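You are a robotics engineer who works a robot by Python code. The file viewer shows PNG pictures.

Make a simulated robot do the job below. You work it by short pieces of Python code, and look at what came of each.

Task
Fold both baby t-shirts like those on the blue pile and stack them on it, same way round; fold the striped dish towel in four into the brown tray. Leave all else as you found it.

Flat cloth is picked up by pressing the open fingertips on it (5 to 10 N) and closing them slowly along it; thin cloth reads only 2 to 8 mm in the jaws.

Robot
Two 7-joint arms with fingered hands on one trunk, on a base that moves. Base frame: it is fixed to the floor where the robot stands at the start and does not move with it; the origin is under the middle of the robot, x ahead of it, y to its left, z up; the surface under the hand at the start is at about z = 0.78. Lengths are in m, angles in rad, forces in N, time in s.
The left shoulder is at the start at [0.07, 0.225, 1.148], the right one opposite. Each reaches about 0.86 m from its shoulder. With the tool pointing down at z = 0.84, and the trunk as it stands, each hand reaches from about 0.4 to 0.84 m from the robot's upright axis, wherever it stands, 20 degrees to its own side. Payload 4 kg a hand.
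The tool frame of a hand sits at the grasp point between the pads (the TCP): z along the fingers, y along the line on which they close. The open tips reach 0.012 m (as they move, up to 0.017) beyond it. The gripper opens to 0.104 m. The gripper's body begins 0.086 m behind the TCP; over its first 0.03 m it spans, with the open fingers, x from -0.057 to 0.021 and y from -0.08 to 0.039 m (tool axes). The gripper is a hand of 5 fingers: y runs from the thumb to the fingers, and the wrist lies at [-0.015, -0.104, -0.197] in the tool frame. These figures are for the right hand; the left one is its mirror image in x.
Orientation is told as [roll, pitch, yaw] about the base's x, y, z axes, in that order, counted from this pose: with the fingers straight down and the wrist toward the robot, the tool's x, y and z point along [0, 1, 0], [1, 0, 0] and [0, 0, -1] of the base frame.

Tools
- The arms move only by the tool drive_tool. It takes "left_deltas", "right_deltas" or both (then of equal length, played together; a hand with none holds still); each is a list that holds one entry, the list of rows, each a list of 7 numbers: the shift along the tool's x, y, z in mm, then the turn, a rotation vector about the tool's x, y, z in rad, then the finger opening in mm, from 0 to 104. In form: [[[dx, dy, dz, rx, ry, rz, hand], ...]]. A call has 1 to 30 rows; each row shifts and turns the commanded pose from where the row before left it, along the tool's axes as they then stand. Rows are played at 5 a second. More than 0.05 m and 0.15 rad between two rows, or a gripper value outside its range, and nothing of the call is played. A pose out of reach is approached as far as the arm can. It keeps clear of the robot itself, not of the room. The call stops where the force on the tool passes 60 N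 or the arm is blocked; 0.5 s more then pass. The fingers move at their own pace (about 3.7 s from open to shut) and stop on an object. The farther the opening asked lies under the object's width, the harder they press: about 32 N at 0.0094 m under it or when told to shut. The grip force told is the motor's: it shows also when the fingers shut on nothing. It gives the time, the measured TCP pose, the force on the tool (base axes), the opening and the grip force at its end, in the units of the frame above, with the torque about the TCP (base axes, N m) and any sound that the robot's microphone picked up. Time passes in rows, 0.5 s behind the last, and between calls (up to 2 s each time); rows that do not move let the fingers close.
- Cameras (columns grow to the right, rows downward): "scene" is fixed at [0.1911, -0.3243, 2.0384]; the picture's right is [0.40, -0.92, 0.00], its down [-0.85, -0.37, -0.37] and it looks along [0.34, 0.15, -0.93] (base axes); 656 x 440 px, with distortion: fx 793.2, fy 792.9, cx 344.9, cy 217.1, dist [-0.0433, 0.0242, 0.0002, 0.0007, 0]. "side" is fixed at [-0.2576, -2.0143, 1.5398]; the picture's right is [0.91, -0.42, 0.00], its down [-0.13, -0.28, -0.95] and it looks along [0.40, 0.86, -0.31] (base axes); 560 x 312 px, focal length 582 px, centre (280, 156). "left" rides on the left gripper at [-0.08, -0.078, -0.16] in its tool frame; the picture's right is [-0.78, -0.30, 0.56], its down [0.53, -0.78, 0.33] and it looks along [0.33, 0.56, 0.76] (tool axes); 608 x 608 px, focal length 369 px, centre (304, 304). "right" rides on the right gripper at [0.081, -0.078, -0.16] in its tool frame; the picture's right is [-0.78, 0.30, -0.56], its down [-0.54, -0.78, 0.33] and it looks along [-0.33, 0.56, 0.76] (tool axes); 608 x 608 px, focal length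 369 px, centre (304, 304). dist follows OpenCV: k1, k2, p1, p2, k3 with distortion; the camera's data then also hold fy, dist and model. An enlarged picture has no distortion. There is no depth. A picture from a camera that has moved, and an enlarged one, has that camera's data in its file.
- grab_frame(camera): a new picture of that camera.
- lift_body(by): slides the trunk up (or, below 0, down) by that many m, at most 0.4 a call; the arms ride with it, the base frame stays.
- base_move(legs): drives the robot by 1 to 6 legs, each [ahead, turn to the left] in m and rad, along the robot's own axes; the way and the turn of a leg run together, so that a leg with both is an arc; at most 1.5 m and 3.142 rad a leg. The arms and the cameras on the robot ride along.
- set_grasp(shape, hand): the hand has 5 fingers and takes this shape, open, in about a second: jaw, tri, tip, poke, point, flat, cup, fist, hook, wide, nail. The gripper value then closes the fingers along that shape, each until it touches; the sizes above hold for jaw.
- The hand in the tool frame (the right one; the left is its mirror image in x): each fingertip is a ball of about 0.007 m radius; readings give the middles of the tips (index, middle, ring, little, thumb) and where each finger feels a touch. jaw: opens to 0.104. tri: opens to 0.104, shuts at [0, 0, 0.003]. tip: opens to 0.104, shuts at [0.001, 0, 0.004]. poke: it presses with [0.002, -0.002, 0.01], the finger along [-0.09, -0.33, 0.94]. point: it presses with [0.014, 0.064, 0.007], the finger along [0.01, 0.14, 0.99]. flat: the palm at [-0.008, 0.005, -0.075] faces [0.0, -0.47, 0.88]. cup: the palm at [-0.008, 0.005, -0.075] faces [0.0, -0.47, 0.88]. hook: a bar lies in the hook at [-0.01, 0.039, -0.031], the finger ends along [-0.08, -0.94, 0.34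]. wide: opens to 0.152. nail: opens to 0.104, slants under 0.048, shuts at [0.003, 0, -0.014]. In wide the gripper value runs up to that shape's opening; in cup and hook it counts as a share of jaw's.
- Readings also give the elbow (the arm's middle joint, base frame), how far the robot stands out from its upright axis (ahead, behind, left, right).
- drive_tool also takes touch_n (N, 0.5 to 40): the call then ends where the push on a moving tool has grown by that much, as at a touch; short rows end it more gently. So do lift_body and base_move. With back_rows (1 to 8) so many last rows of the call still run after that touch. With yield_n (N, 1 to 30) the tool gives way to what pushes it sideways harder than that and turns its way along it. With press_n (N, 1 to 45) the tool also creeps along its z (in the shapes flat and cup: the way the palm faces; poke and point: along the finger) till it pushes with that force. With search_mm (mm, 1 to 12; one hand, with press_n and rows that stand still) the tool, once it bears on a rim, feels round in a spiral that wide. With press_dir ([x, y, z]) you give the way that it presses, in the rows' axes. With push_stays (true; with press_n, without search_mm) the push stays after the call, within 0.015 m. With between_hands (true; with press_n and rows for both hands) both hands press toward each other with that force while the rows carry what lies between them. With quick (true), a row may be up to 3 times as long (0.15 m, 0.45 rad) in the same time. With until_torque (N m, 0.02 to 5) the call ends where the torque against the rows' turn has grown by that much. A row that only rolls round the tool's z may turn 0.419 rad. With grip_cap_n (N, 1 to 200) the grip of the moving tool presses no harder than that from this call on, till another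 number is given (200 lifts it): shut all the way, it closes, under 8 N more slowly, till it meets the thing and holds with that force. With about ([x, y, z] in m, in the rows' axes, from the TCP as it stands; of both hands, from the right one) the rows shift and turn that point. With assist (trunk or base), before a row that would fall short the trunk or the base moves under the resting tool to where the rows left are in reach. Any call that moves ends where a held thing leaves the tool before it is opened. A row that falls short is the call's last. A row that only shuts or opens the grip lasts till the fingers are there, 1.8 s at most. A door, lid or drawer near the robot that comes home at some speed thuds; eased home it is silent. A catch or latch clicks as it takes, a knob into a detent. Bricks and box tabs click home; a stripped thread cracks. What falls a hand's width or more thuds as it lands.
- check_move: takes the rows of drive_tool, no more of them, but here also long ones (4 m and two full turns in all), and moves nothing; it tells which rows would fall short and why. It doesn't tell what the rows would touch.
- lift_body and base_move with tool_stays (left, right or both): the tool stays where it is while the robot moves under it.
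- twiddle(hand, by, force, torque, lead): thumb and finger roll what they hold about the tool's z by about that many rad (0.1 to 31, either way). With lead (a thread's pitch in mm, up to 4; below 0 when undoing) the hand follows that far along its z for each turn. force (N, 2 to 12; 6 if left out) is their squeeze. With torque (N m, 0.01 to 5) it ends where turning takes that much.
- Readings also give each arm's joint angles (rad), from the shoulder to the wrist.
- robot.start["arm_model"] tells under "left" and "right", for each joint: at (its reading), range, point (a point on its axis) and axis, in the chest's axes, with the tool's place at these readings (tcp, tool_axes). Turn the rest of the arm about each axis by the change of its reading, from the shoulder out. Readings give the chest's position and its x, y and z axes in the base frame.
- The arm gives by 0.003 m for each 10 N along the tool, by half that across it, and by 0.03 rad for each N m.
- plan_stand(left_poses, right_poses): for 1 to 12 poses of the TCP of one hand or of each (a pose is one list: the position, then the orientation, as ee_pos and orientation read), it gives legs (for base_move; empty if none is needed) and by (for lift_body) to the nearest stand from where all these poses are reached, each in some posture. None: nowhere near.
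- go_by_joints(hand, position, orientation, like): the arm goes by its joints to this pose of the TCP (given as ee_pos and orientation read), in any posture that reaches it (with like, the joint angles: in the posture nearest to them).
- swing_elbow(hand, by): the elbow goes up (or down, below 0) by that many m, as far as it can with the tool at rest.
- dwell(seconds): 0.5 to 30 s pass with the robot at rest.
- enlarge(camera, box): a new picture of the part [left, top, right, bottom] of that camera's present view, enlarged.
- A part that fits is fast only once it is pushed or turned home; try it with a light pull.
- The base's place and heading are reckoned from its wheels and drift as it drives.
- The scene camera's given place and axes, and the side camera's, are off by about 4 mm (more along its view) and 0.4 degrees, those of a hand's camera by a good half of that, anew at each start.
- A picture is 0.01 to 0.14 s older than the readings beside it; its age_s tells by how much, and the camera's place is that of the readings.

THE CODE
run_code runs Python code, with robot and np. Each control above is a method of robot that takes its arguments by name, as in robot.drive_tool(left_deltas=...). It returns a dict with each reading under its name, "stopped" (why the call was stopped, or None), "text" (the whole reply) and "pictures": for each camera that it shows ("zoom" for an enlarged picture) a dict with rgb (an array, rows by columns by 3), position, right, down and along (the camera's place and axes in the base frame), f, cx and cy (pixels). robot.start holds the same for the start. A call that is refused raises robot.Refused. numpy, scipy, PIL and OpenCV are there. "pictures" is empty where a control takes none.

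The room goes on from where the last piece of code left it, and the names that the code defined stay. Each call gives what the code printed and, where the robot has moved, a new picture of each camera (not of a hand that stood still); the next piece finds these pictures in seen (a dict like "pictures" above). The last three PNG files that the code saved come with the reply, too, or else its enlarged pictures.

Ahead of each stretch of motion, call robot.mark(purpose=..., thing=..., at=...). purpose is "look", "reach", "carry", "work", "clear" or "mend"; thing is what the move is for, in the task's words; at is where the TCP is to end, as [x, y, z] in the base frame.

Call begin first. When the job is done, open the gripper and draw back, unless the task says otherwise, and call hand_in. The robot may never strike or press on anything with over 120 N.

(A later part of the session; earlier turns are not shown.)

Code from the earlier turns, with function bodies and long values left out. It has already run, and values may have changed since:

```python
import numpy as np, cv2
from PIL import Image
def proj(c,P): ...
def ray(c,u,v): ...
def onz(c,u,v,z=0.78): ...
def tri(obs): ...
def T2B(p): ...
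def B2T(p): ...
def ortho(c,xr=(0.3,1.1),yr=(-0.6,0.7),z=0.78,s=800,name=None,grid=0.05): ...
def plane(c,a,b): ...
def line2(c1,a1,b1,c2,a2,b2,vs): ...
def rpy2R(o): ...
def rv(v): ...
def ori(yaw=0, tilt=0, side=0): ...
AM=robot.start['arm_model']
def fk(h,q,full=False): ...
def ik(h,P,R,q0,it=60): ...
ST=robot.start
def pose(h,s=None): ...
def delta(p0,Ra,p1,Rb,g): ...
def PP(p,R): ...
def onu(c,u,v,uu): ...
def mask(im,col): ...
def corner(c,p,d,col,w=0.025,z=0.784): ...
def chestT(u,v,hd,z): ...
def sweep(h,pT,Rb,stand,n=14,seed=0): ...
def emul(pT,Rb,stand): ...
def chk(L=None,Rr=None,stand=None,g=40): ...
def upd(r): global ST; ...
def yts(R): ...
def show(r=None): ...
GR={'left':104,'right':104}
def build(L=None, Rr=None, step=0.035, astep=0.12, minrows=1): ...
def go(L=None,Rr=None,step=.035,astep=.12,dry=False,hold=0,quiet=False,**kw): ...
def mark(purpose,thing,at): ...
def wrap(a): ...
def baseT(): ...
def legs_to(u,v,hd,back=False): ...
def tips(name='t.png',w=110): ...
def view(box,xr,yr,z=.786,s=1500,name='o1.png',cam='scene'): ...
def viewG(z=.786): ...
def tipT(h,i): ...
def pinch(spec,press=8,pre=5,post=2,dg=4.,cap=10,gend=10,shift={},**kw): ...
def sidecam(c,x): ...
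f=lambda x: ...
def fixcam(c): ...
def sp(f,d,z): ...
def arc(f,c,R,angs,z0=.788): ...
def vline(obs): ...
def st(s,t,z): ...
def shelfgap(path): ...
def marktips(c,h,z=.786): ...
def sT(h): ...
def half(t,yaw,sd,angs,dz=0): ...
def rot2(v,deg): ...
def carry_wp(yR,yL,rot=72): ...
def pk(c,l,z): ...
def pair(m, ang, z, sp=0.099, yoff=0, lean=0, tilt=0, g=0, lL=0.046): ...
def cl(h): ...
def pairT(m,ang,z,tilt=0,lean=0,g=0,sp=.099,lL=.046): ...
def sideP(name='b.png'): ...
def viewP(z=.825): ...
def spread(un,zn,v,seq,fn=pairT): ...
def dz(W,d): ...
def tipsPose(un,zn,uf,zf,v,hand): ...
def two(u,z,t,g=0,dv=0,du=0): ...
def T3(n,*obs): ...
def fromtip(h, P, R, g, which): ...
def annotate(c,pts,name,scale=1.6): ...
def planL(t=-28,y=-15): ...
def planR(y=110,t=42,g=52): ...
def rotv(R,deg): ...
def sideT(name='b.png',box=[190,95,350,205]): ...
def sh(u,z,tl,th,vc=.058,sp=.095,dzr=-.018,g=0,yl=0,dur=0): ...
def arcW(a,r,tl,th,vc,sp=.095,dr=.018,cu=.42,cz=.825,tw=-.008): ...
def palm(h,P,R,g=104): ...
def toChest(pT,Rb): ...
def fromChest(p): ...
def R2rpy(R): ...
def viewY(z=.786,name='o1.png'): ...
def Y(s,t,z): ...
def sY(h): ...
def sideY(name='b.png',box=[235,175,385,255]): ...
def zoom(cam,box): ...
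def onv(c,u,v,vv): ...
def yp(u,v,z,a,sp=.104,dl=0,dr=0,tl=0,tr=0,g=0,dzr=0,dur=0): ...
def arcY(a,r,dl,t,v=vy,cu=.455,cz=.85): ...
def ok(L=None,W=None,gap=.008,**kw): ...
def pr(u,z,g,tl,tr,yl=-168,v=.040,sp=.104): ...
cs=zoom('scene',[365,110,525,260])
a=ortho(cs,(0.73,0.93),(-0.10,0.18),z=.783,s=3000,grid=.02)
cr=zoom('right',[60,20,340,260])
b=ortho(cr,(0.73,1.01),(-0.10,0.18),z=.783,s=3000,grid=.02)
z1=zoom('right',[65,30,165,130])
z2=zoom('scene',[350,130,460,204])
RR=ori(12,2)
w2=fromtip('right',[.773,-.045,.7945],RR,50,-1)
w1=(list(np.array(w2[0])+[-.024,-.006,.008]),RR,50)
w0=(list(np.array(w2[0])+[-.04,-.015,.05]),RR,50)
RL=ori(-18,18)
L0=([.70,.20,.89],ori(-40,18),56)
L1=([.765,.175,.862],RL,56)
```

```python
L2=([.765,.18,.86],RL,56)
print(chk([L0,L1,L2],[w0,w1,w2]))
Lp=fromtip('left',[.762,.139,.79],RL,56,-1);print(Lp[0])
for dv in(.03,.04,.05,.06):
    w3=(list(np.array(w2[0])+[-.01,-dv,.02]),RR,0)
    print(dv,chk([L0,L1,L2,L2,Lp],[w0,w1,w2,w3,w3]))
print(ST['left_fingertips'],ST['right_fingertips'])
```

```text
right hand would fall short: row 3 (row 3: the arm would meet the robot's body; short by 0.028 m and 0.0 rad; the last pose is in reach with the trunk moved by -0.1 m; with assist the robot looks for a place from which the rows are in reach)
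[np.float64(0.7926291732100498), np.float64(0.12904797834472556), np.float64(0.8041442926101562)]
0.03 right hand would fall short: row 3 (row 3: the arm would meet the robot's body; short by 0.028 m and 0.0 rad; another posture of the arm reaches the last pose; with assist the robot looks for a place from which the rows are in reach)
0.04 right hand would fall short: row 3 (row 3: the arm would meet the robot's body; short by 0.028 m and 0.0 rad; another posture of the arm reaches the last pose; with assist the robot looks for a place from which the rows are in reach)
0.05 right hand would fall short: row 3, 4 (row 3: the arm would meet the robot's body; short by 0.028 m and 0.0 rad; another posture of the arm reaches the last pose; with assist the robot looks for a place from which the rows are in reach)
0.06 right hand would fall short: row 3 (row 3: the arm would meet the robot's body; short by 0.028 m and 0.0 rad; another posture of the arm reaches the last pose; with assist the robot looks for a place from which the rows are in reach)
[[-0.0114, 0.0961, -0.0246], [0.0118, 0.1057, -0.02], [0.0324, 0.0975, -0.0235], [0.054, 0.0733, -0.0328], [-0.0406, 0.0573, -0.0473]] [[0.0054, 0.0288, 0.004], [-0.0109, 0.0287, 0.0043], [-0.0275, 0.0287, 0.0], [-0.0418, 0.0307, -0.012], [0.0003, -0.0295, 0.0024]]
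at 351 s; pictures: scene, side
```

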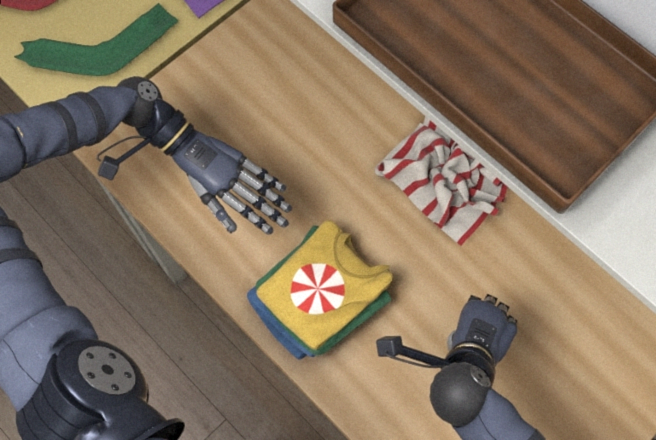

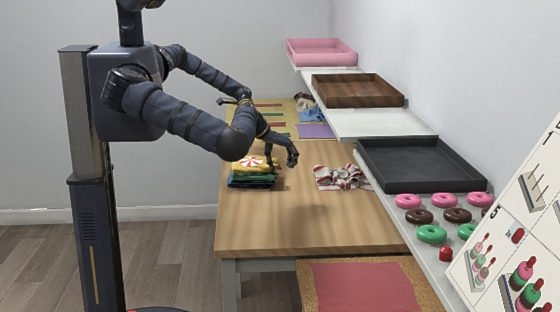

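```python
def short(t): return 'OK' if 'every row' in t else t[:150]
for yaw in(0,12,20,30):
    R_=ori(yaw,2);w=fromtip('right',[.773,-.045,.788],R_,50,-1)
    wa=(list(np.array(w[0])+[-.04,-.015,.05]),R_,50)
    print(yaw,short(chk(None,[wa,w])))
    for cz in(1.19,1.16,1.13):
        print('   ',cz,short(chk(None,[wa,w],stand=(.125,-.19,-.034,cz))))
print(ST['chest position'],ST['chest axes'])
print(AM['right'])
print(ST['text'])
```

```text
0 right hand would fall short: row 2 (row 2: the arm would meet the robot's body; short by 0.044 m and 0.0 rad; the last pose is in reach with the trunk
    1.19 right hand would fall short: row 2 (row 2: the arm would meet the robot's body; short by 0.034 m and 0.0 rad; the last pose is in reach with the trunk
    1.16 right hand would fall short: row 2 (row 2: the arm would meet the robot's body; short by 0.025 m and 0.0 rad; the last pose is in reach with the trunk
    1.13 right hand would fall short: row 2 (row 2: the arm would meet the robot's body; short by 0.015 m and 0.0 rad; the last pose is in reach with the trunk
12 right hand would fall short: row 2 (row 2: the arm would meet the robot's body; short by 0.033 m and 0.0 rad; the last pose is in reach with the trunk
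    1.19 right hand would fall short: row 2 (row 2: the arm would meet the robot's body; short by 0.023 m and 0.0 rad; the last pose is in reach with the trunk
    1.16 right hand would fall short: row 2 (row 2: the arm would meet the robot's body; short by 0.014 m and 0.0 rad; the last pose is in reach with the trunk
    1.13 OK
20 right hand would fall short: row 2 (row 2: the arm would meet the robot's body; short by 0.029 m and 0.0 rad; the last pose is in reach with the trunk
    1.19 right hand would fall short: row 2 (row 2: the arm would meet the robot's body; short by 0.019 m and 0.0 rad; the last pose is in reach with the trunk
    1.16 right hand would fall short: row 2 (row 2: the arm would meet the robot's body; short by 0.008 m and 0.0 rad; the last pose is in reach with the trunk
    1.13 OK
30 right hand would fall short: row 2 (row 2: the arm would meet the robot's body; short by 0.027 m and 0.0 rad; the last pose is in reach with the trunk
    1.19 right hand would fall short: row 2 (row 2: the arm would meet the robot's body; short by 0.016 m and 0.0 rad; the last pose is in reach with the trunk
    1.16 right hand would fall short: row 2 (row 2: the arm would meet the robot's body; short by 0.007 m and 0.0 rad; the last pose is in reach with the trunk
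    1.13 OK
[0.0463, -0.2195, 1.2259] [[0.9158, -0.4016, -0.0002], [0.4016, 0.9158, -0.0002], [0.0002, 0.0001, 1.0]]
{'at': [0.21729, 1.96472, -0.19373, 2.26963, 1.44007, -0.84928, 0.79709], 'range': [[-1.15192, 2.96706], [-0.40143, 2.56563], [-2.56563, 2.56563], [0.03491, 2.51327], [-2.86234, 2.86234], [-2.00713, 2.00713], [-3.00197, 3.00197]], 'point': [[0.0698, -0.1548, 0.0001], [0.0698, -0.2248, 0.0001], [0.0617, -0.3162, 0.0372], [0.0625, -0.531, 0.1246], [0.155, -0.4927, 0.1098], [0.327, -0.3795, 0.0651], [0.3601, -0.3794, 0.0211]], 'axis': [[0.0, -1.0, 0.0002], [-0.9765, 0.0, -0.2157], [-0.0828, -0.9233, 0.375], [-0.0074, 0.3768, 0.9263], [0.8162, 0.5375, -0.2121], [0.5719, -0.6989, 0.4296], [0.6011, 0.0007, -0.7991]], 'slides': [False, False, False, False, False, False, False], 'tcp': [0.4313, -0.3643, -0.1322], 'tool_axes': [[-0.0003, 1.0, 0.0006], [1.0, 0.0003, -0.0008], [-0.0008, 0.0006, -1.0]]}
clock: 350.6
left_ee_pos: [0.5586, 0.0075, 0.8954]
left_orientation: [0.003, -0.384, -1.778]
left_wrist_force: [0.1, 0.3, -0.3]
left_torque: [-0.21, 0.03, 0.09]
left_grip_width: 0.0
left_finger_force: 0.0
left_shape: flat
left_fingertips: [[-0.0114, 0.0961, -0.0246], [0.0118, 0.1057, -0.02], [0.0324, 0.0975, -0.0235], [0.054, 0.0733, -0.0328], [-0.0406, 0.0573, -0.0473]]
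left_joint angles: [0.656, 1.529, -1.216, 1.499, 2.747, -1.161, -2.005]
left_elbow: [0.356, 0.249, 1.204]
right_ee_pos: [0.5111, -0.3894, 0.9203]
right_orientation: [-0.005, -0.092, -0.037]
right_wrist_force: [0.1, -1.5, -0.6]
right_torque: [0.26, -0.24, 0.1]
right_grip_width: 0.0416
right_finger_force: 0.0
right_shape: jaw
right_fingertips: [[0.0054, 0.0288, 0.004], [-0.0109, 0.0287, 0.0043], [-0.0275, 0.0287, 0.0], [-0.0418, 0.0307, -0.012], [0.0003, -0.0295, 0.0024]]
right_joint angles: [1.18, 0.403, -1.538, 1.957, 0.499, -1.323, 1.248]
right_elbow: [0.239, -0.671, 1.108]
left joints allow a turn about the tool's z of: [1.745, -0.175]
trunk travel left (down, up): [-0.721, 0.219]
robot x, y, heading: [0.0449, -0.2224, -0.416]
stands out: [0.56, 0.27, 0.64, 0.39]
chest position: [0.0463, -0.2195, 1.2259]
chest axes: [[0.9158, -0.4016, -0.0002], [0.4016, 0.9158, -0.0002], [0.0002, 0.0001, 1.0]]
at 351 s; pictures: scene, side
```

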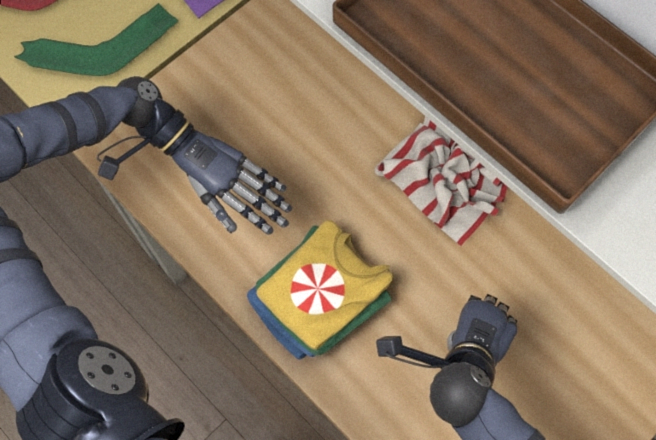

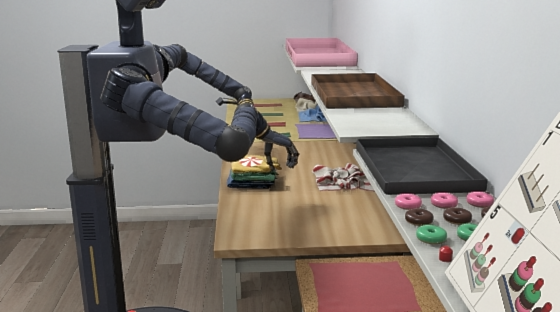

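```python
def margin(stand,h,w):
    best=None
    for ex in(0,.02,.04,.06):
        w_=(list(np.array(w[0])+[ex,0,0]),w[1],50);wa=(list(np.array(w[0])+[-.04,0,.05]),w[1],50)
        t=chk([wa,w_],None,stand=stand) if h=='left' else chk([([.6,.35,.95],ori(-30,10),50)]*2,[wa,w_],stand=stand)
        if ('every row' in t) or (h=='right' and 'right hand' not in t): best=ex
        else: break
    return best
R_=ori(12,2);wr=fromtip('right',[.773,-.045,.788],R_,50,-1)
wl=fromtip('left',[.765,.137,.788],ori(-12,2),50,-1)
for hd in(-.034,.1,.2,.3):
    for cz in(1.226,1.15,1.10,1.06):
        s=(.125,-.19,hd,cz);print(hd,cz,margin(s,'right',wr),margin(s,'left',wl))
```

```text
-0.034 1.226 None 0.06
-0.034 1.15 None 0.06
-0.034 1.1 0 0.06
-0.034 1.06 0 0.06
0.1 1.226 0 0.06
0.1 1.15 0.04 0.06
0.1 1.1 0.04 0.06
0.1 1.06 0.06 0.06
0.2 1.226 0.04 0.04
0.2 1.15 0.06 0.06
0.2 1.1 0.06 0.06
0.2 1.06 0.06 0.06
0.3 1.226 0.06 0
0.3 1.15 0.06 0.04
0.3 1.1 0.06 0.04
0.3 1.06 0.06 0.06
at 351 s; pictures: scene, side
```

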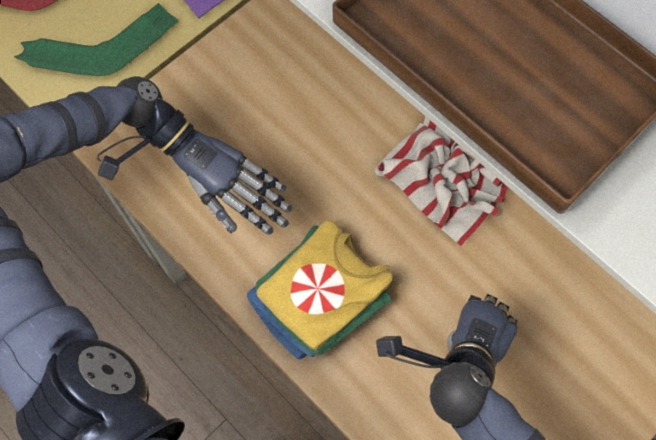

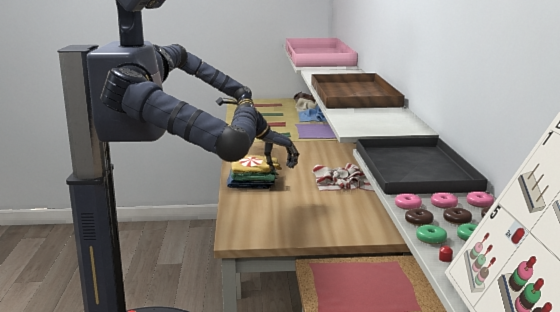

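```python
mark('reach','striped dish towel',[.80,-.04,.80])
r=upd(robot.set_grasp(shape='jaw',hand='left'));GR['left']=104
r=upd(robot.base_move(legs=[[0,0.25]],tool_stays='left'));show(r)
print(r['text'].split('\n')[0], r['left_fingertips'])
```

```text
t 354.6 stopped: None
  left [0.5174 0.2137 0.896 ] [-79.8  21.9  -0.2] F [-1.6  0.4 -0.1] grip 0.098 0.1 elb [0.21 0.36 1.14] q [ 0.91  1.13 -1.21  1.35  2.44 -1.29 -1.75]
  right [ 0.6011 -0.0517  0.9206] [34.   5.2 -0.3] F [-0.1 -1.6  1.4] grip 0.0416 0.0 elb [ 0.55 -0.44  1.11] q [ 1.17  0.4  -1.53  1.96  0.5  -1.32  1.23]
  base [ 0.122 -0.185] 0.212 chest z 1.2256
clock: 354.6 [[-0.0064, 0.0577, 0.0024], [0.0099, 0.0585, 0.0035], [0.0272, 0.0599, 0.0001], [0.0425, 0.0582, -0.0201], [-0.0002, -0.0595, 0.0015]]
at 355 s; pictures: scene, right, left, side
```

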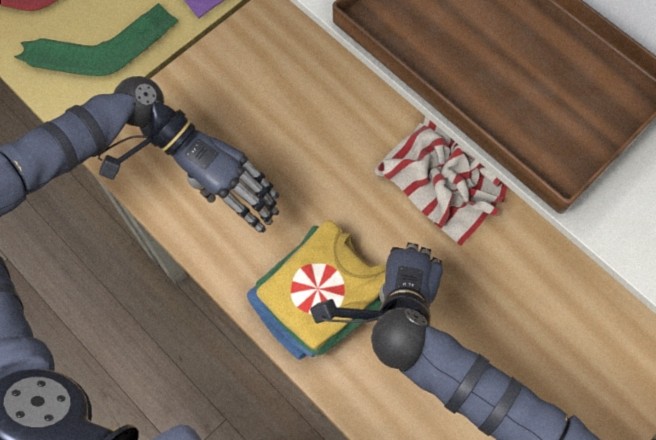

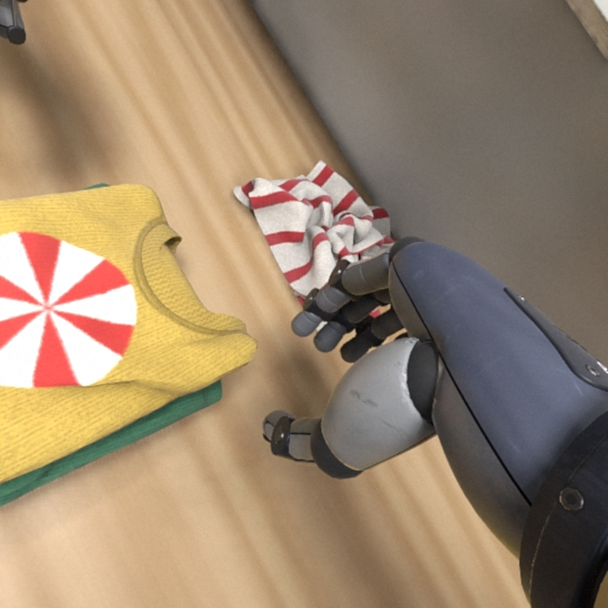

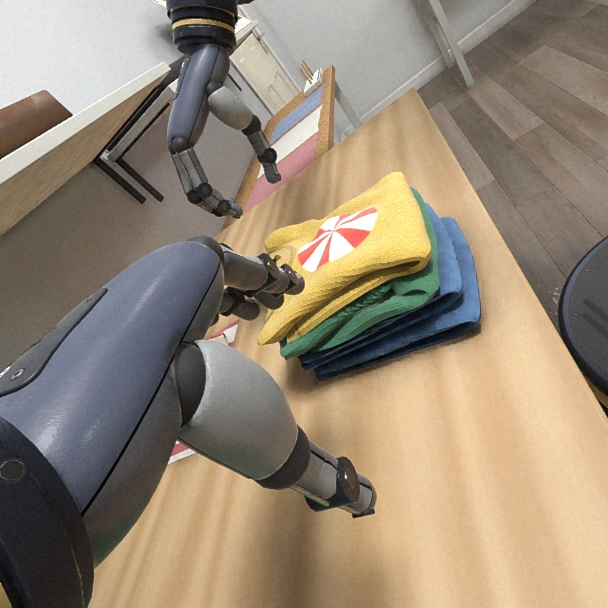

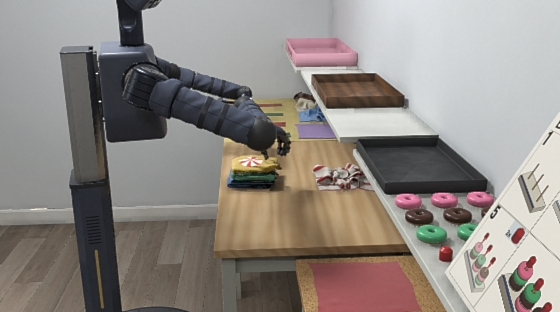

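```python
Wr=[([.70,-.055,.905],ori(22,3),50),([.765,-.052,.845],RR,50)]
Wl=[([.66,.215,.89],ori(-44,18),56),([.76,.18,.862],RL,56)]
ok(Wl,Wr,step=.03,astep=.12)
r=go(Wl,Wr,step=.03,astep=.12)
cr=zoom('right',[140,200,400,460]);cl=zoom('left',[230,200,490,460])
Image.fromarray(np.hstack([cl['rgb'],cr['rgb']])).save('t.png')
a=ortho(cr,(0.73,0.89),(-0.10,0.04),z=.783,s=4000,grid=.02);b=ortho(cl,(0.73,0.89),(0.05,0.19),z=.783,s=4000,grid=.02)
Image.fromarray(np.hstack([b,a])).save('a.png')
```

```text
10 rows {'left': 0.084, 'right': 0.056} every row is in reach
t 357.7 stopped: None
  left [0.76   0.1798 0.8617] [-18.2  18.    0.3] F [-0.1  0.4 -0.2] grip 0.0558 0.1 elb [0.35 0.3  1.17] q [ 1.38  0.73 -1.94  1.22  1.74 -0.1  -0.15]
  right [ 0.7658 -0.0526  0.845 ] [12.   2.1 -0.2] F [-0.5 -3.   0. ] grip 0.0485 0.0 elb [ 0.54 -0.37  1.09] q [ 1.13  0.2  -1.46  1.21  0.52 -1.13  1.21]
  base [ 0.122 -0.185] 0.212 chest z 1.2256
at 358 s; pictures: scene, right, left, side, t.png, a.png
```

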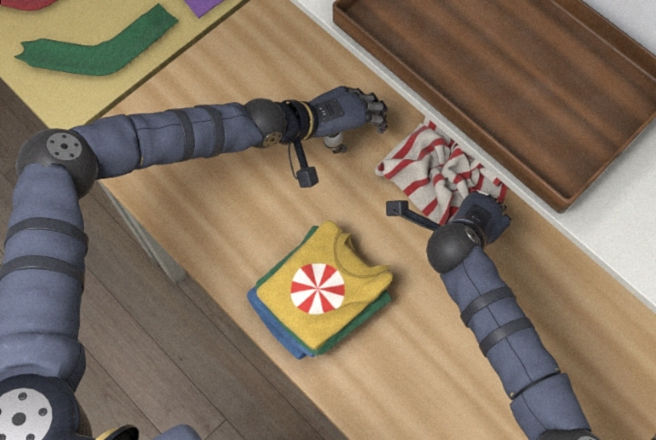

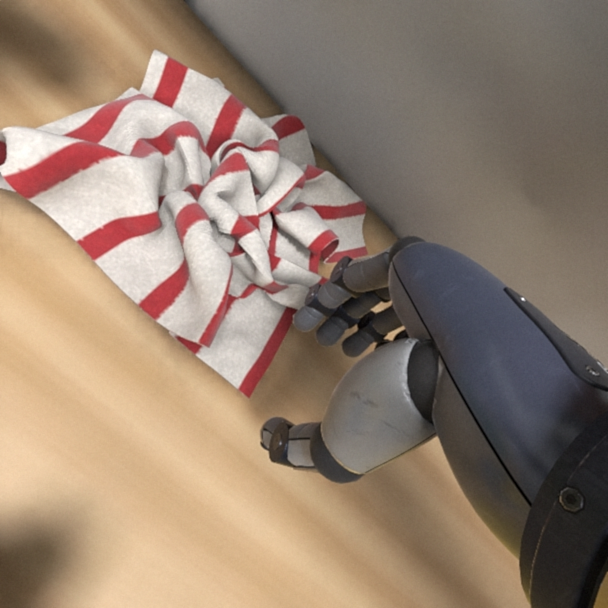

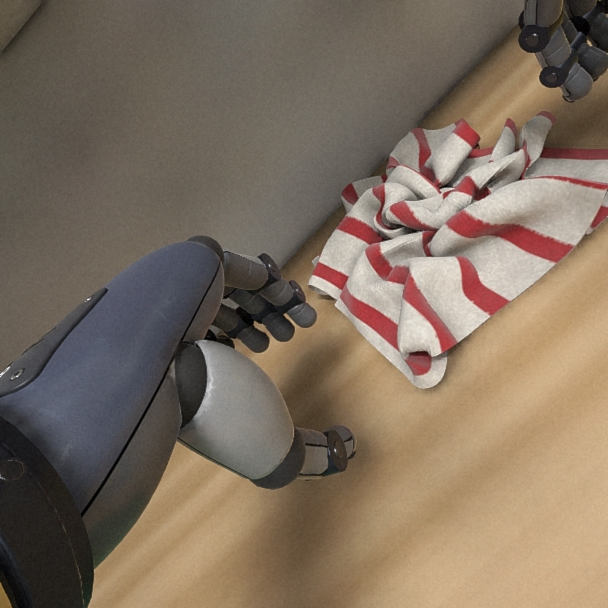

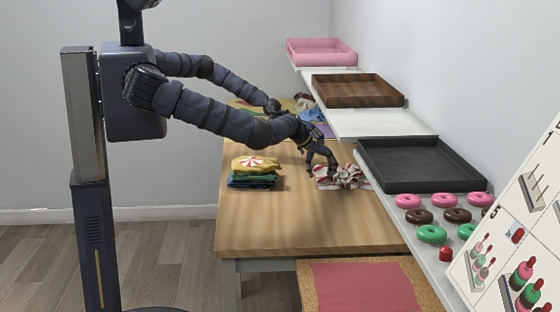

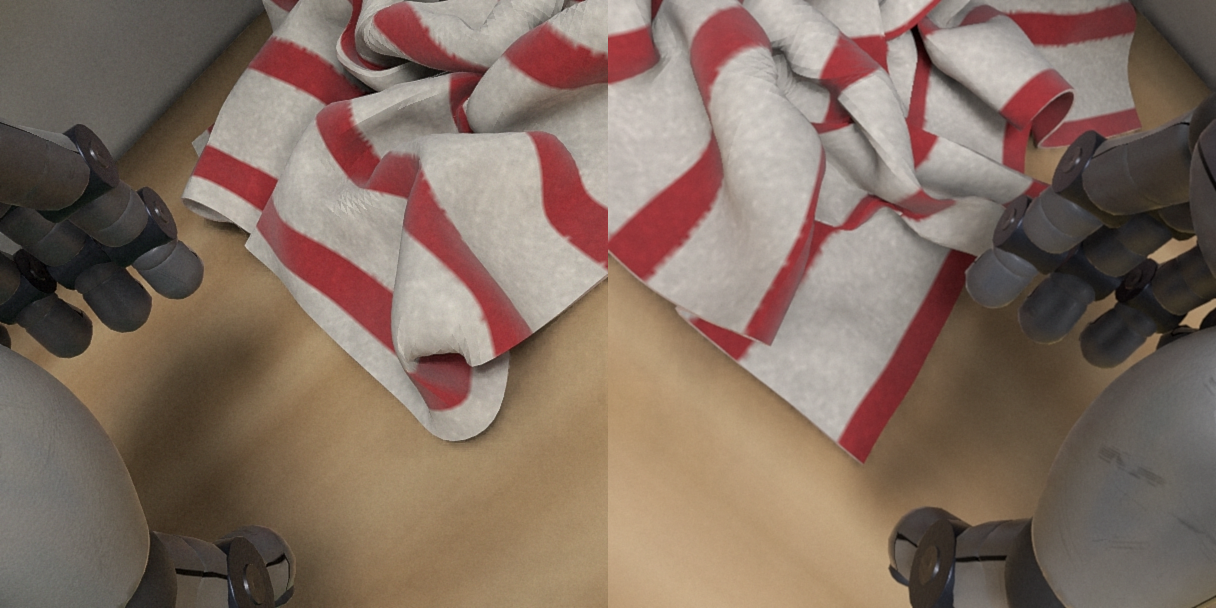

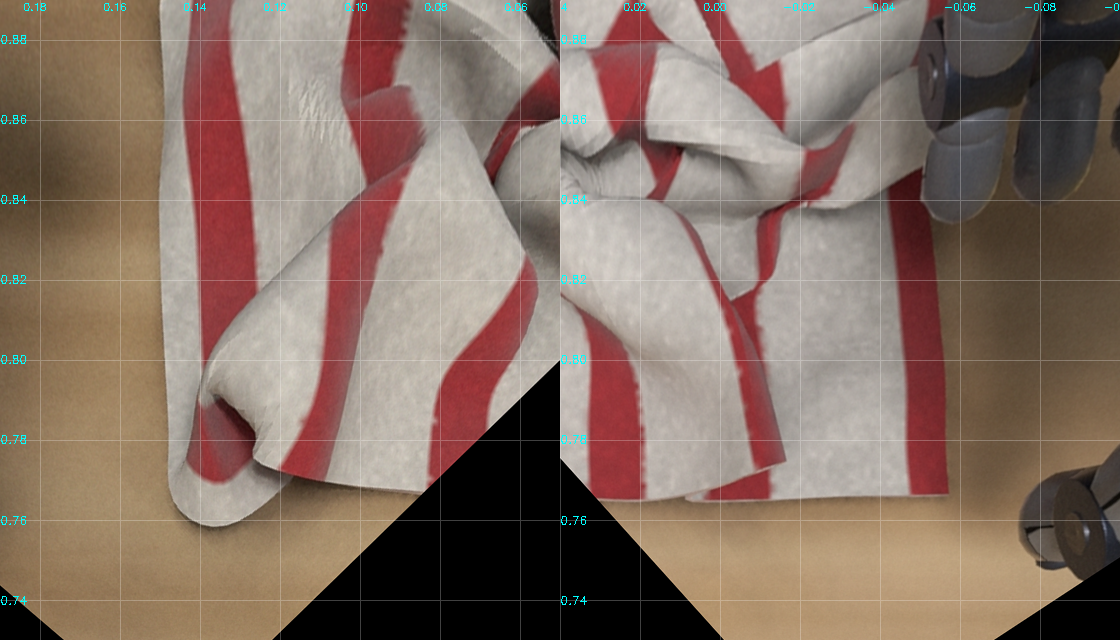

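```python
w2=fromtip('right',[.7745,-.046,.7945],RR,50,-1)
w1=(list(np.array(w2[0])+[-.022,-.004,.005]),RR,50)
ok(None,[w1,w2],step=.02)
r=go(None,[w1,w2],step=.016)
print([tipT('right',i).round(4) for i in(0,1,2,4)]);print([l for l in r['text'].split('\n') if 'touch' in l])
cr=zoom('right',[170,240,390,480]);Image.fromarray(marktips(cr,'right',.783)).save('t.png')
```

```text
5 rows {'right': 0.06} every row is in reach
t 359.3 stopped: None
  left [0.76   0.1796 0.8618] [-18.2  17.9   0.3] F [ 0.   0.4 -0.3] grip 0.0558 0.0 elb [0.35 0.3  1.17] q [ 1.37  0.73 -1.93  1.22  1.74 -0.1  -0.15]
  right [ 0.8056 -0.0388  0.7994] [12.   1.8  0.2] F [-0.4 -1.7  1.9] grip 0.0485 0.0 elb [ 0.53 -0.32  1.08] q [ 1.1   0.04 -1.47  0.81  0.56 -0.9   1.09]
  base [ 0.122 -0.185] 0.212 chest z 1.2262
[array([ 0.8363, -0.0258,  0.7968]), array([ 0.839 , -0.0421,  0.7967]), array([ 0.8432, -0.0591,  0.8004]), array([ 0.7734, -0.0451,  0.7956])]
[]
at 359 s; pictures: scene, right, side, t.png
```

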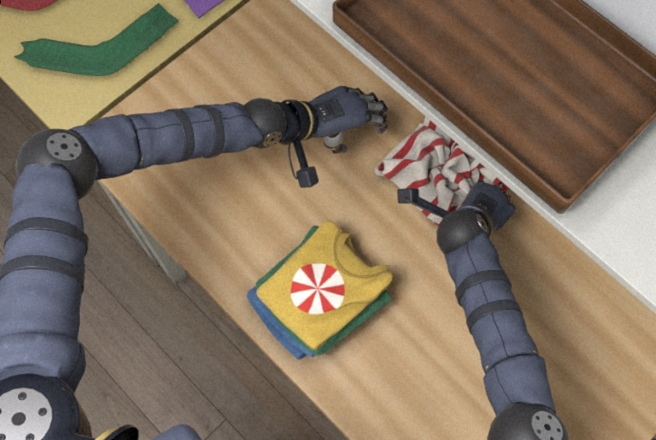

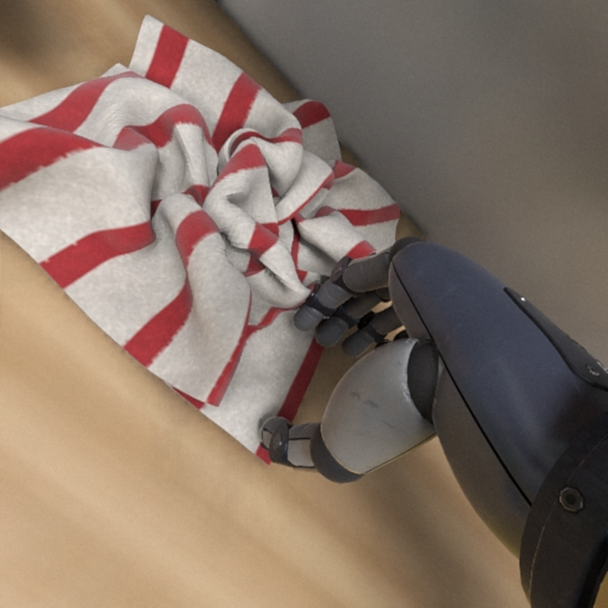

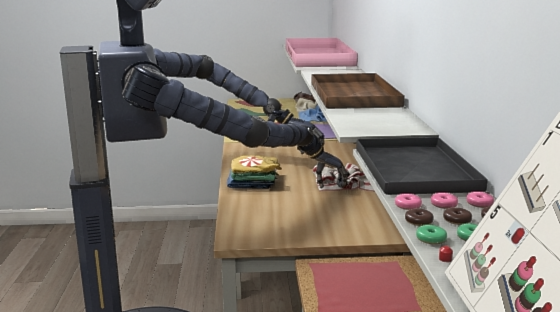

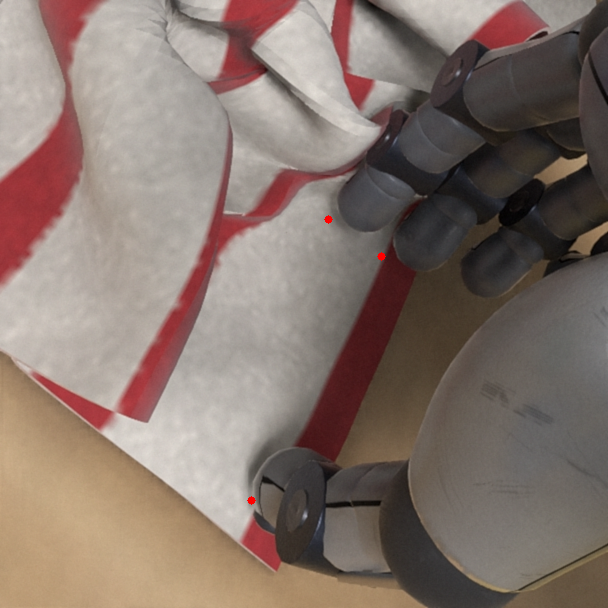

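```python
r=pinch({'right':1},press=8,pre=4,cap=12)
cr=zoom('right',[170,240,390,480]);Image.fromarray(cr['rgb']).save('t.png')
```

```text
t 362.8 stopped: None
  left [0.7593 0.1796 0.8623] [-18.2  18.    0.3] F [ 0.   0.2 -0.7] grip 0.0558 0.0 elb [0.35 0.3  1.17] q [ 1.37  0.73 -1.93  1.22  1.74 -0.1  -0.15]
  right [ 0.8258 -0.0337  0.7904] [12.   2.   0.2] F [-1.5 -1.7  8.1] grip 0.0139 12.0 elb [ 0.52 -0.29  1.08] q [ 1.11 -0.07 -1.44  0.56  0.6  -0.79  0.98]
  base [ 0.122 -0.185] 0.212 chest z 1.2262
right [[0.0056, 0.0113, 0.002], [-0.0114, 0.0121, 0.0015], [-0.0278, 0.0103, 0.0002], [-0.0423, 0.0116, -0.0118], [0.0014, -0.0048, -0.0008]]
at 363 s; pictures: scene, right, side, t.png
```

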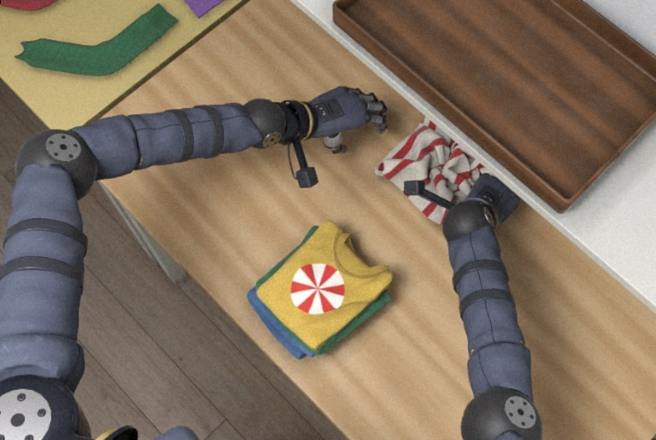

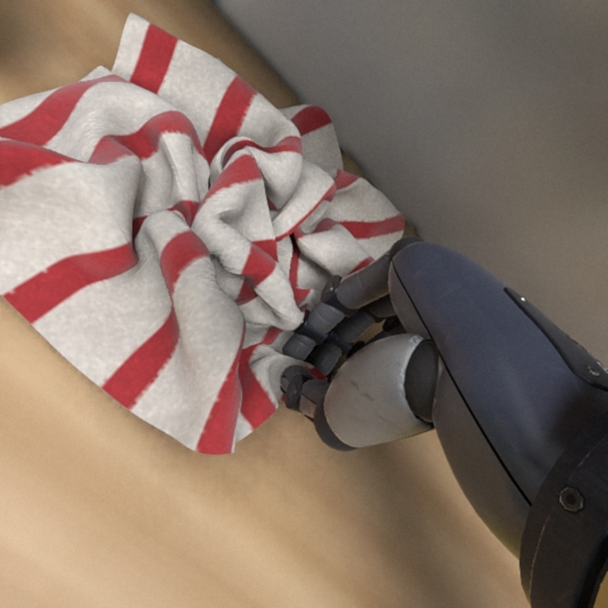

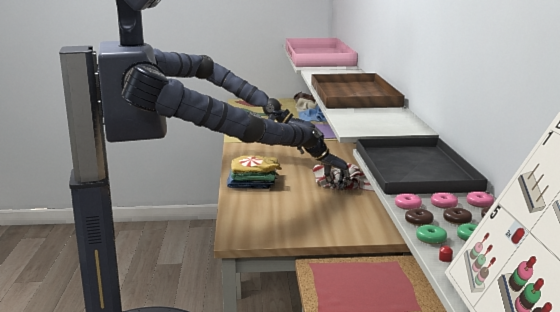

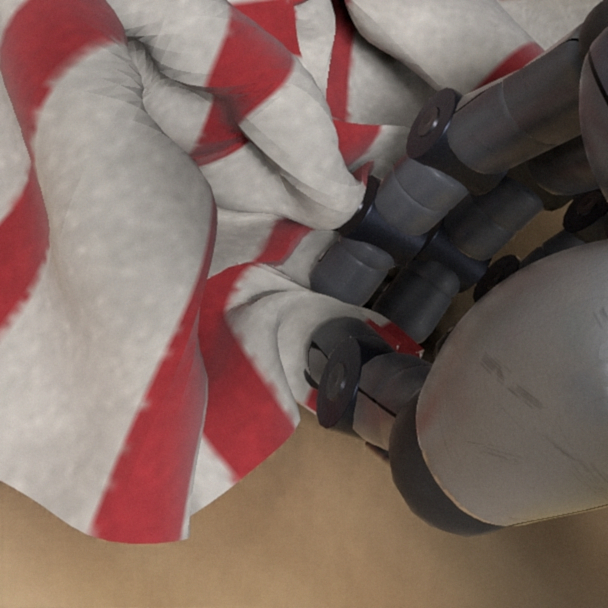

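```python
mark('work','striped dish towel',[.775,-.09,.815])
RL=ori(-22,24)
Lh=fromtip('left',[.752,.146,.815],RL,60,-1)
pl=B2T(pose('left')[0])
Wl=[(list(pl+(np.array(Lh[0])-pl)*.15),ori(-19,19),60),Lh]
Wr=[([.815,-.040,.805],RR,0),([.778,-.088,.815],RR,0)]
ok(Wl,Wr,step=.016)
r=go(Wl,Wr,step=.016)
cl=zoom('left',[240,250,480,490]);cr=zoom('right',[170,240,410,480])
Image.fromarray(np.hstack([marktips(cl,'left',.783),cr['rgb']])).save('t.png')
b=ortho(cl,(0.73,0.89),(0.05,0.19),z=.783,s=4000,grid=.02,name='a.png')
```

```text
6 rows {'left': 0.086, 'right': 0.052} every row is in reach
t 364.6 stopped: None
  left [0.7829 0.1336 0.8325] [-21.7  24.   -0.4] F [-1.2  1.2  0.3] grip 0.0591 0.0 elb [0.34 0.27 1.09] q [ 1.04  0.63 -1.45  1.08  1.89 -0.17 -0.65]
  right [ 0.7778 -0.0882  0.8107] [11.9  1.8  0.2] F [ 2.1 -1.3  0.4] grip 0.0122 11.8 elb [ 0.53 -0.4   1.07] q [ 1.06  0.26 -1.44  1.19  0.49 -1.03  1.18]
  base [ 0.122 -0.185] 0.212 chest z 1.2262
at 365 s; pictures: scene, right, left, side, t.png, a.png
```

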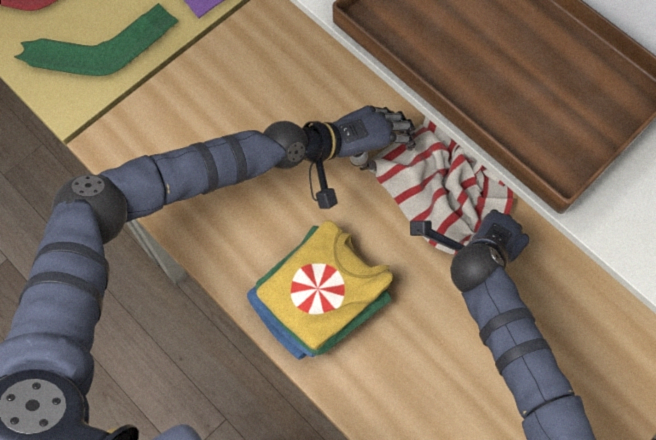

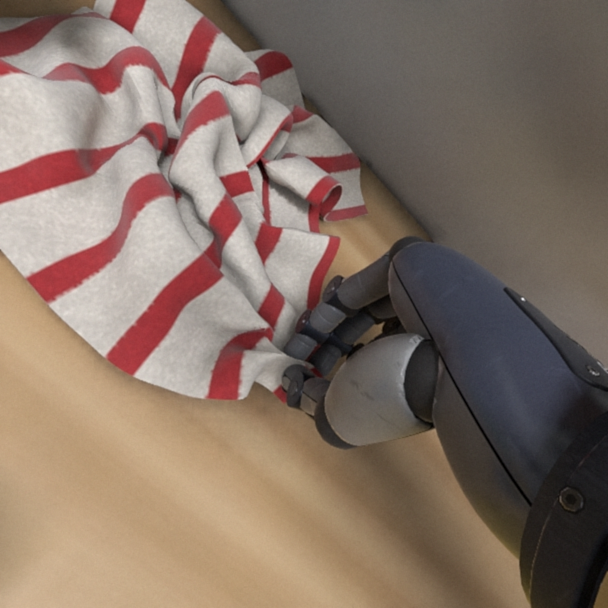

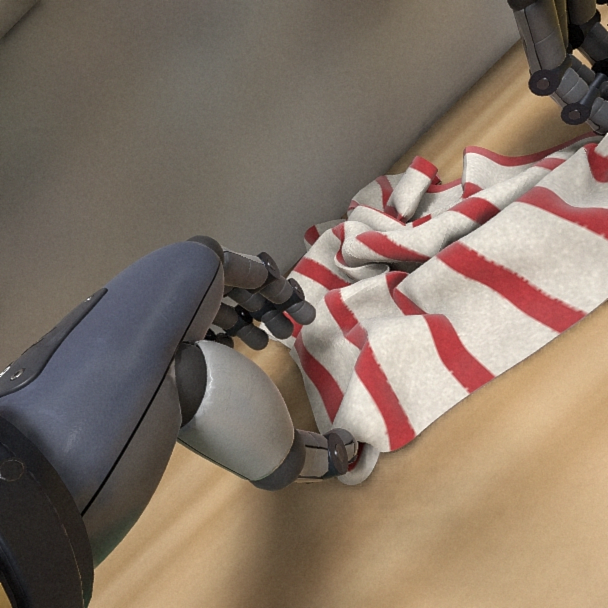

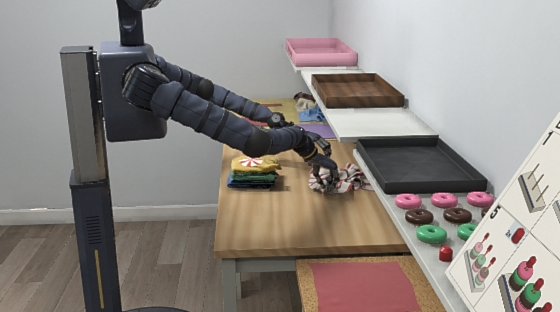

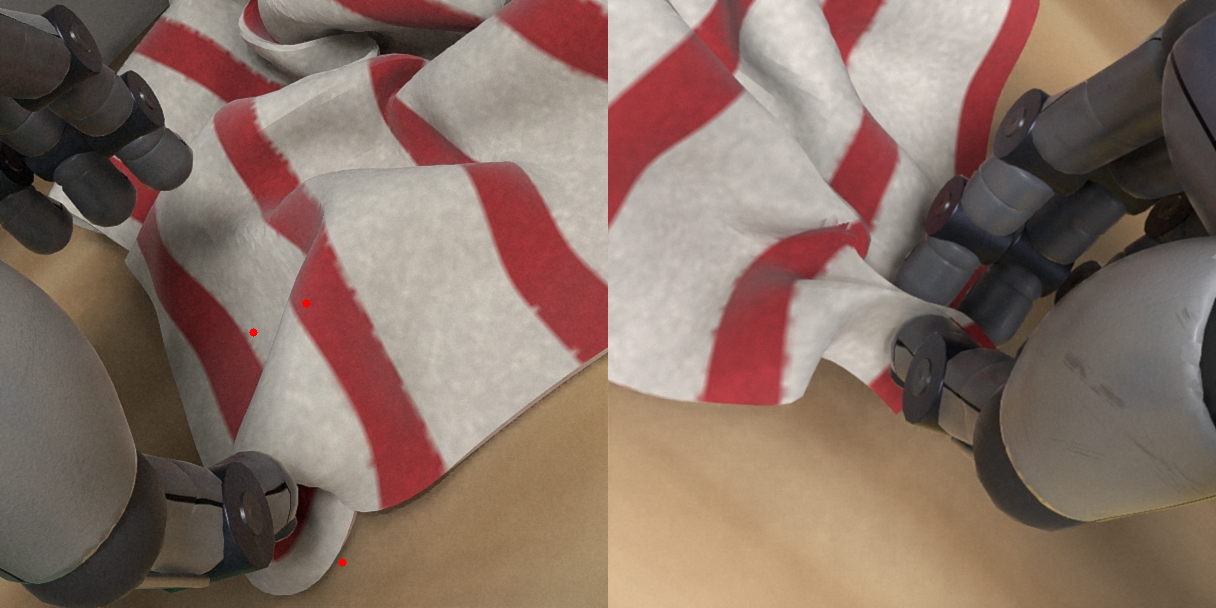

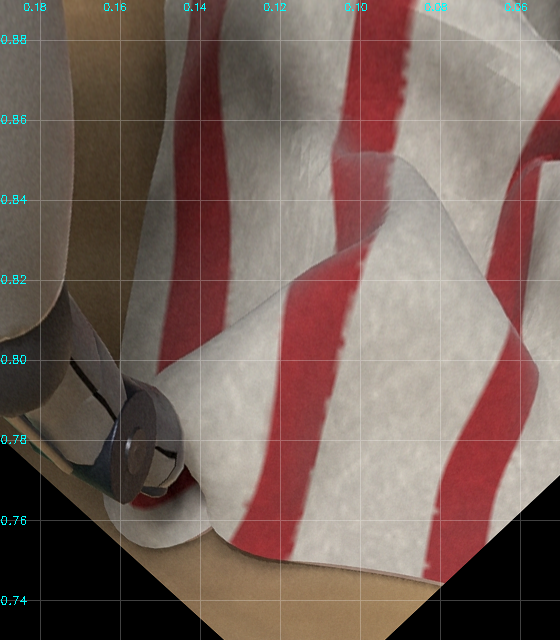

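```python
Lp=fromtip('left',[.7585,.152,.795],RL,60,-1)
Lm=fromtip('left',[.755,.152,.803],RL,60,-1)
r=go([Lm,Lp],None,step=.012,quiet=True)
dn=[float(x) for x in pose('left')[1].T@np.array([0,0,-1.])]
r=upd(robot.drive_tool(left_deltas=[[[0,0,0,0,0,0,60]]*4],press_n=6,press_dir=dn,push_stays=True));show(r);print(tipT('left',4))
cl=zoom('left',[240,280,480,520]);Image.fromarray(marktips(cl,'left',.783)).save('t.png')
```

```text
t 367.5 stopped: None
  left [0.7887 0.1409 0.8071] [-21.9  24.1   0.1] F [-2.1 -0.1  5.6] grip 0.0581 0.0 elb [0.34 0.25 1.05] q [ 0.92  0.55 -1.23  0.94  1.96 -0.26 -0.92]
  right [ 0.7773 -0.0887  0.8122] [11.9  1.8  0.2] F [-0.  -2.1 -0.2] grip 0.0122 12.5 elb [ 0.53 -0.4   1.07] q [ 1.07  0.26 -1.44  1.19  0.49 -1.03  1.18]
  base [ 0.122 -0.185] 0.212 chest z 1.2263
[0.75900269 0.15315285 0.78864359]
at 368 s; pictures: scene, left, side, t.png
```

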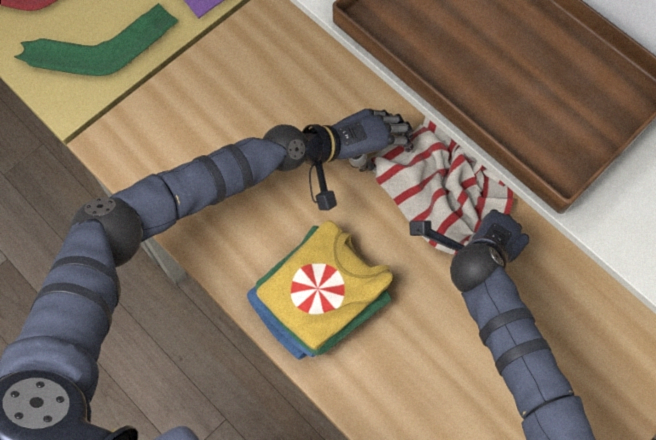

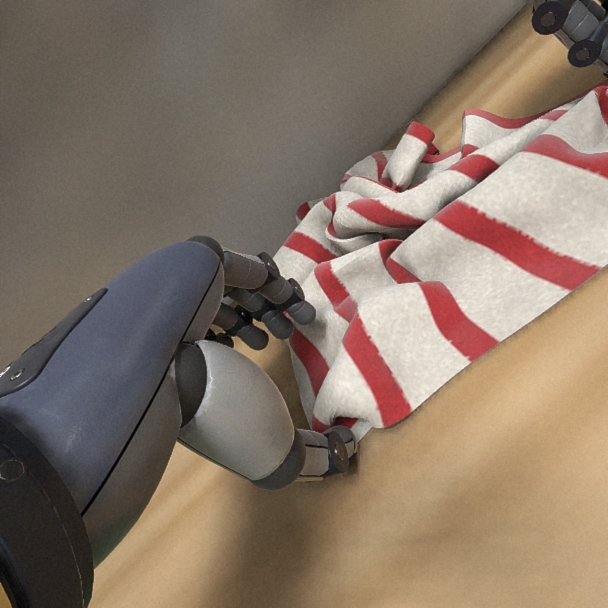

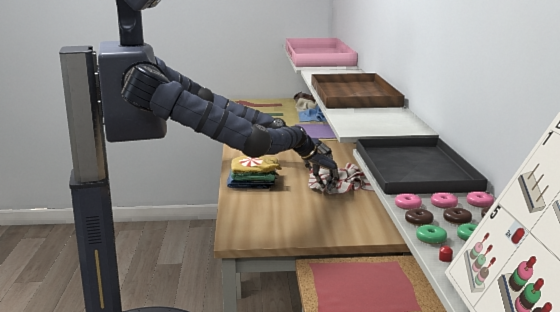

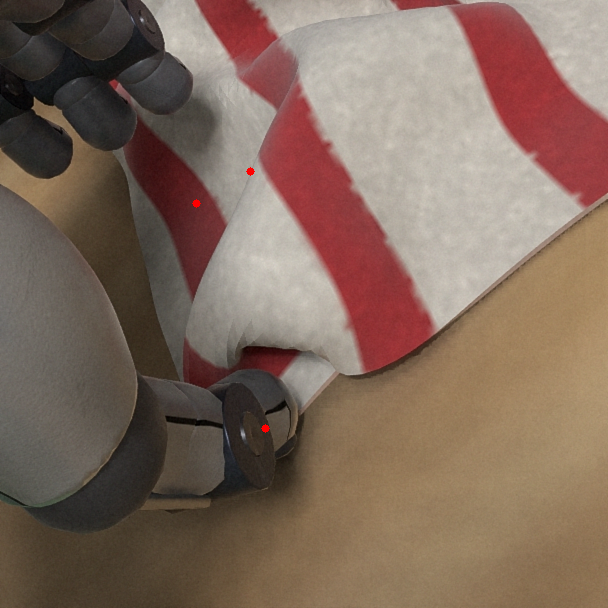

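```python
Wr=[([.745,-.128,.815],ori(12,2),0)]
ok(None,Wr,step=.012)
r=go(None,Wr,step=.012)
cl=zoom('left',[220,240,520,540]);cr=robot.grab_frame(camera='left')
Image.fromarray(marktips(cl,'left',.783)).save('t.png')
```

```text
5 rows {'right': 0.072} every row is in reach
t 369.1 stopped: None
  left [0.789  0.1407 0.8078] [-21.9  24.    0.1] F [-0.9 -0.2  6.2] grip 0.0611 0.1 elb [0.34 0.25 1.06] q [ 0.93  0.55 -1.24  0.95  1.95 -0.26 -0.9 ]
  right [ 0.7458 -0.128   0.8147] [11.9  2.2 -0.2] F [-0.5 -1.9 -0.6] grip 0.0122 12.2 elb [ 0.53 -0.45  1.07] q [ 1.04  0.42 -1.47  1.44  0.45 -1.11  1.26]
  base [ 0.122 -0.185] 0.212 chest z 1.2254
at 369 s; pictures: scene, right, side, t.png
```

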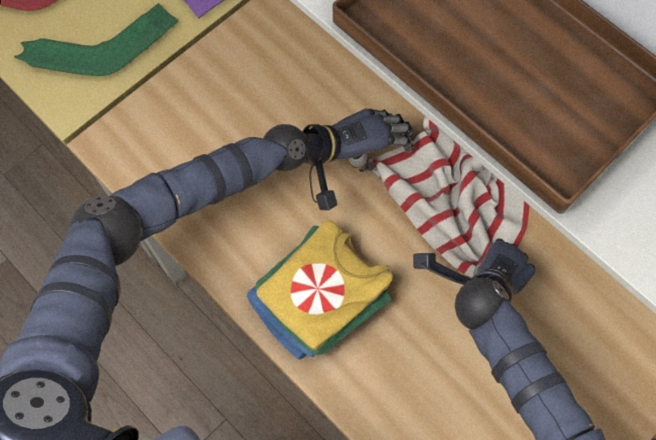

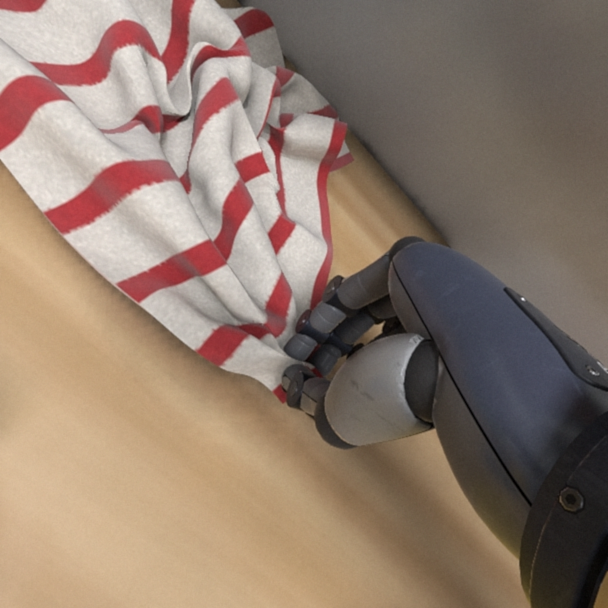

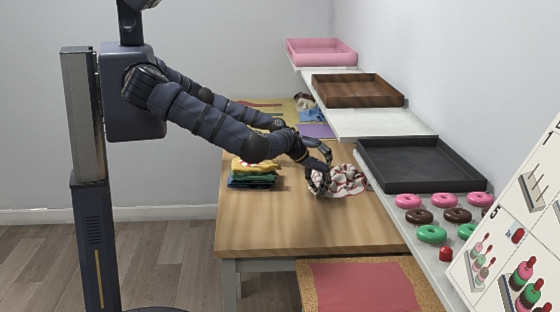

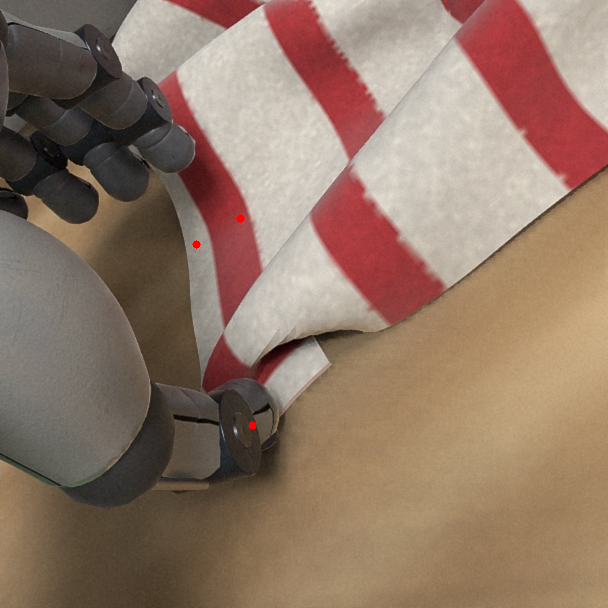

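```python
c=view([340,110,560,290],(0.68,0.92),(-0.17,0.20),z=.79,s=3000,name='a.png')
cl2=zoom('left',[300,330,450,480]);Image.fromarray(cl2['rgb']).resize((900,900),Image.BICUBIC).save('b.png')
print(B2T(onz(cl,330,365,.782)),tipT('left',4))
s2=sideT('c.png',[290,140,390,200])
```

```text
[0.75635104 0.12990056 0.782     ] [0.75926592 0.15296277 0.78940796]
at 369 s; pictures: a.png, b.png, c.png
```

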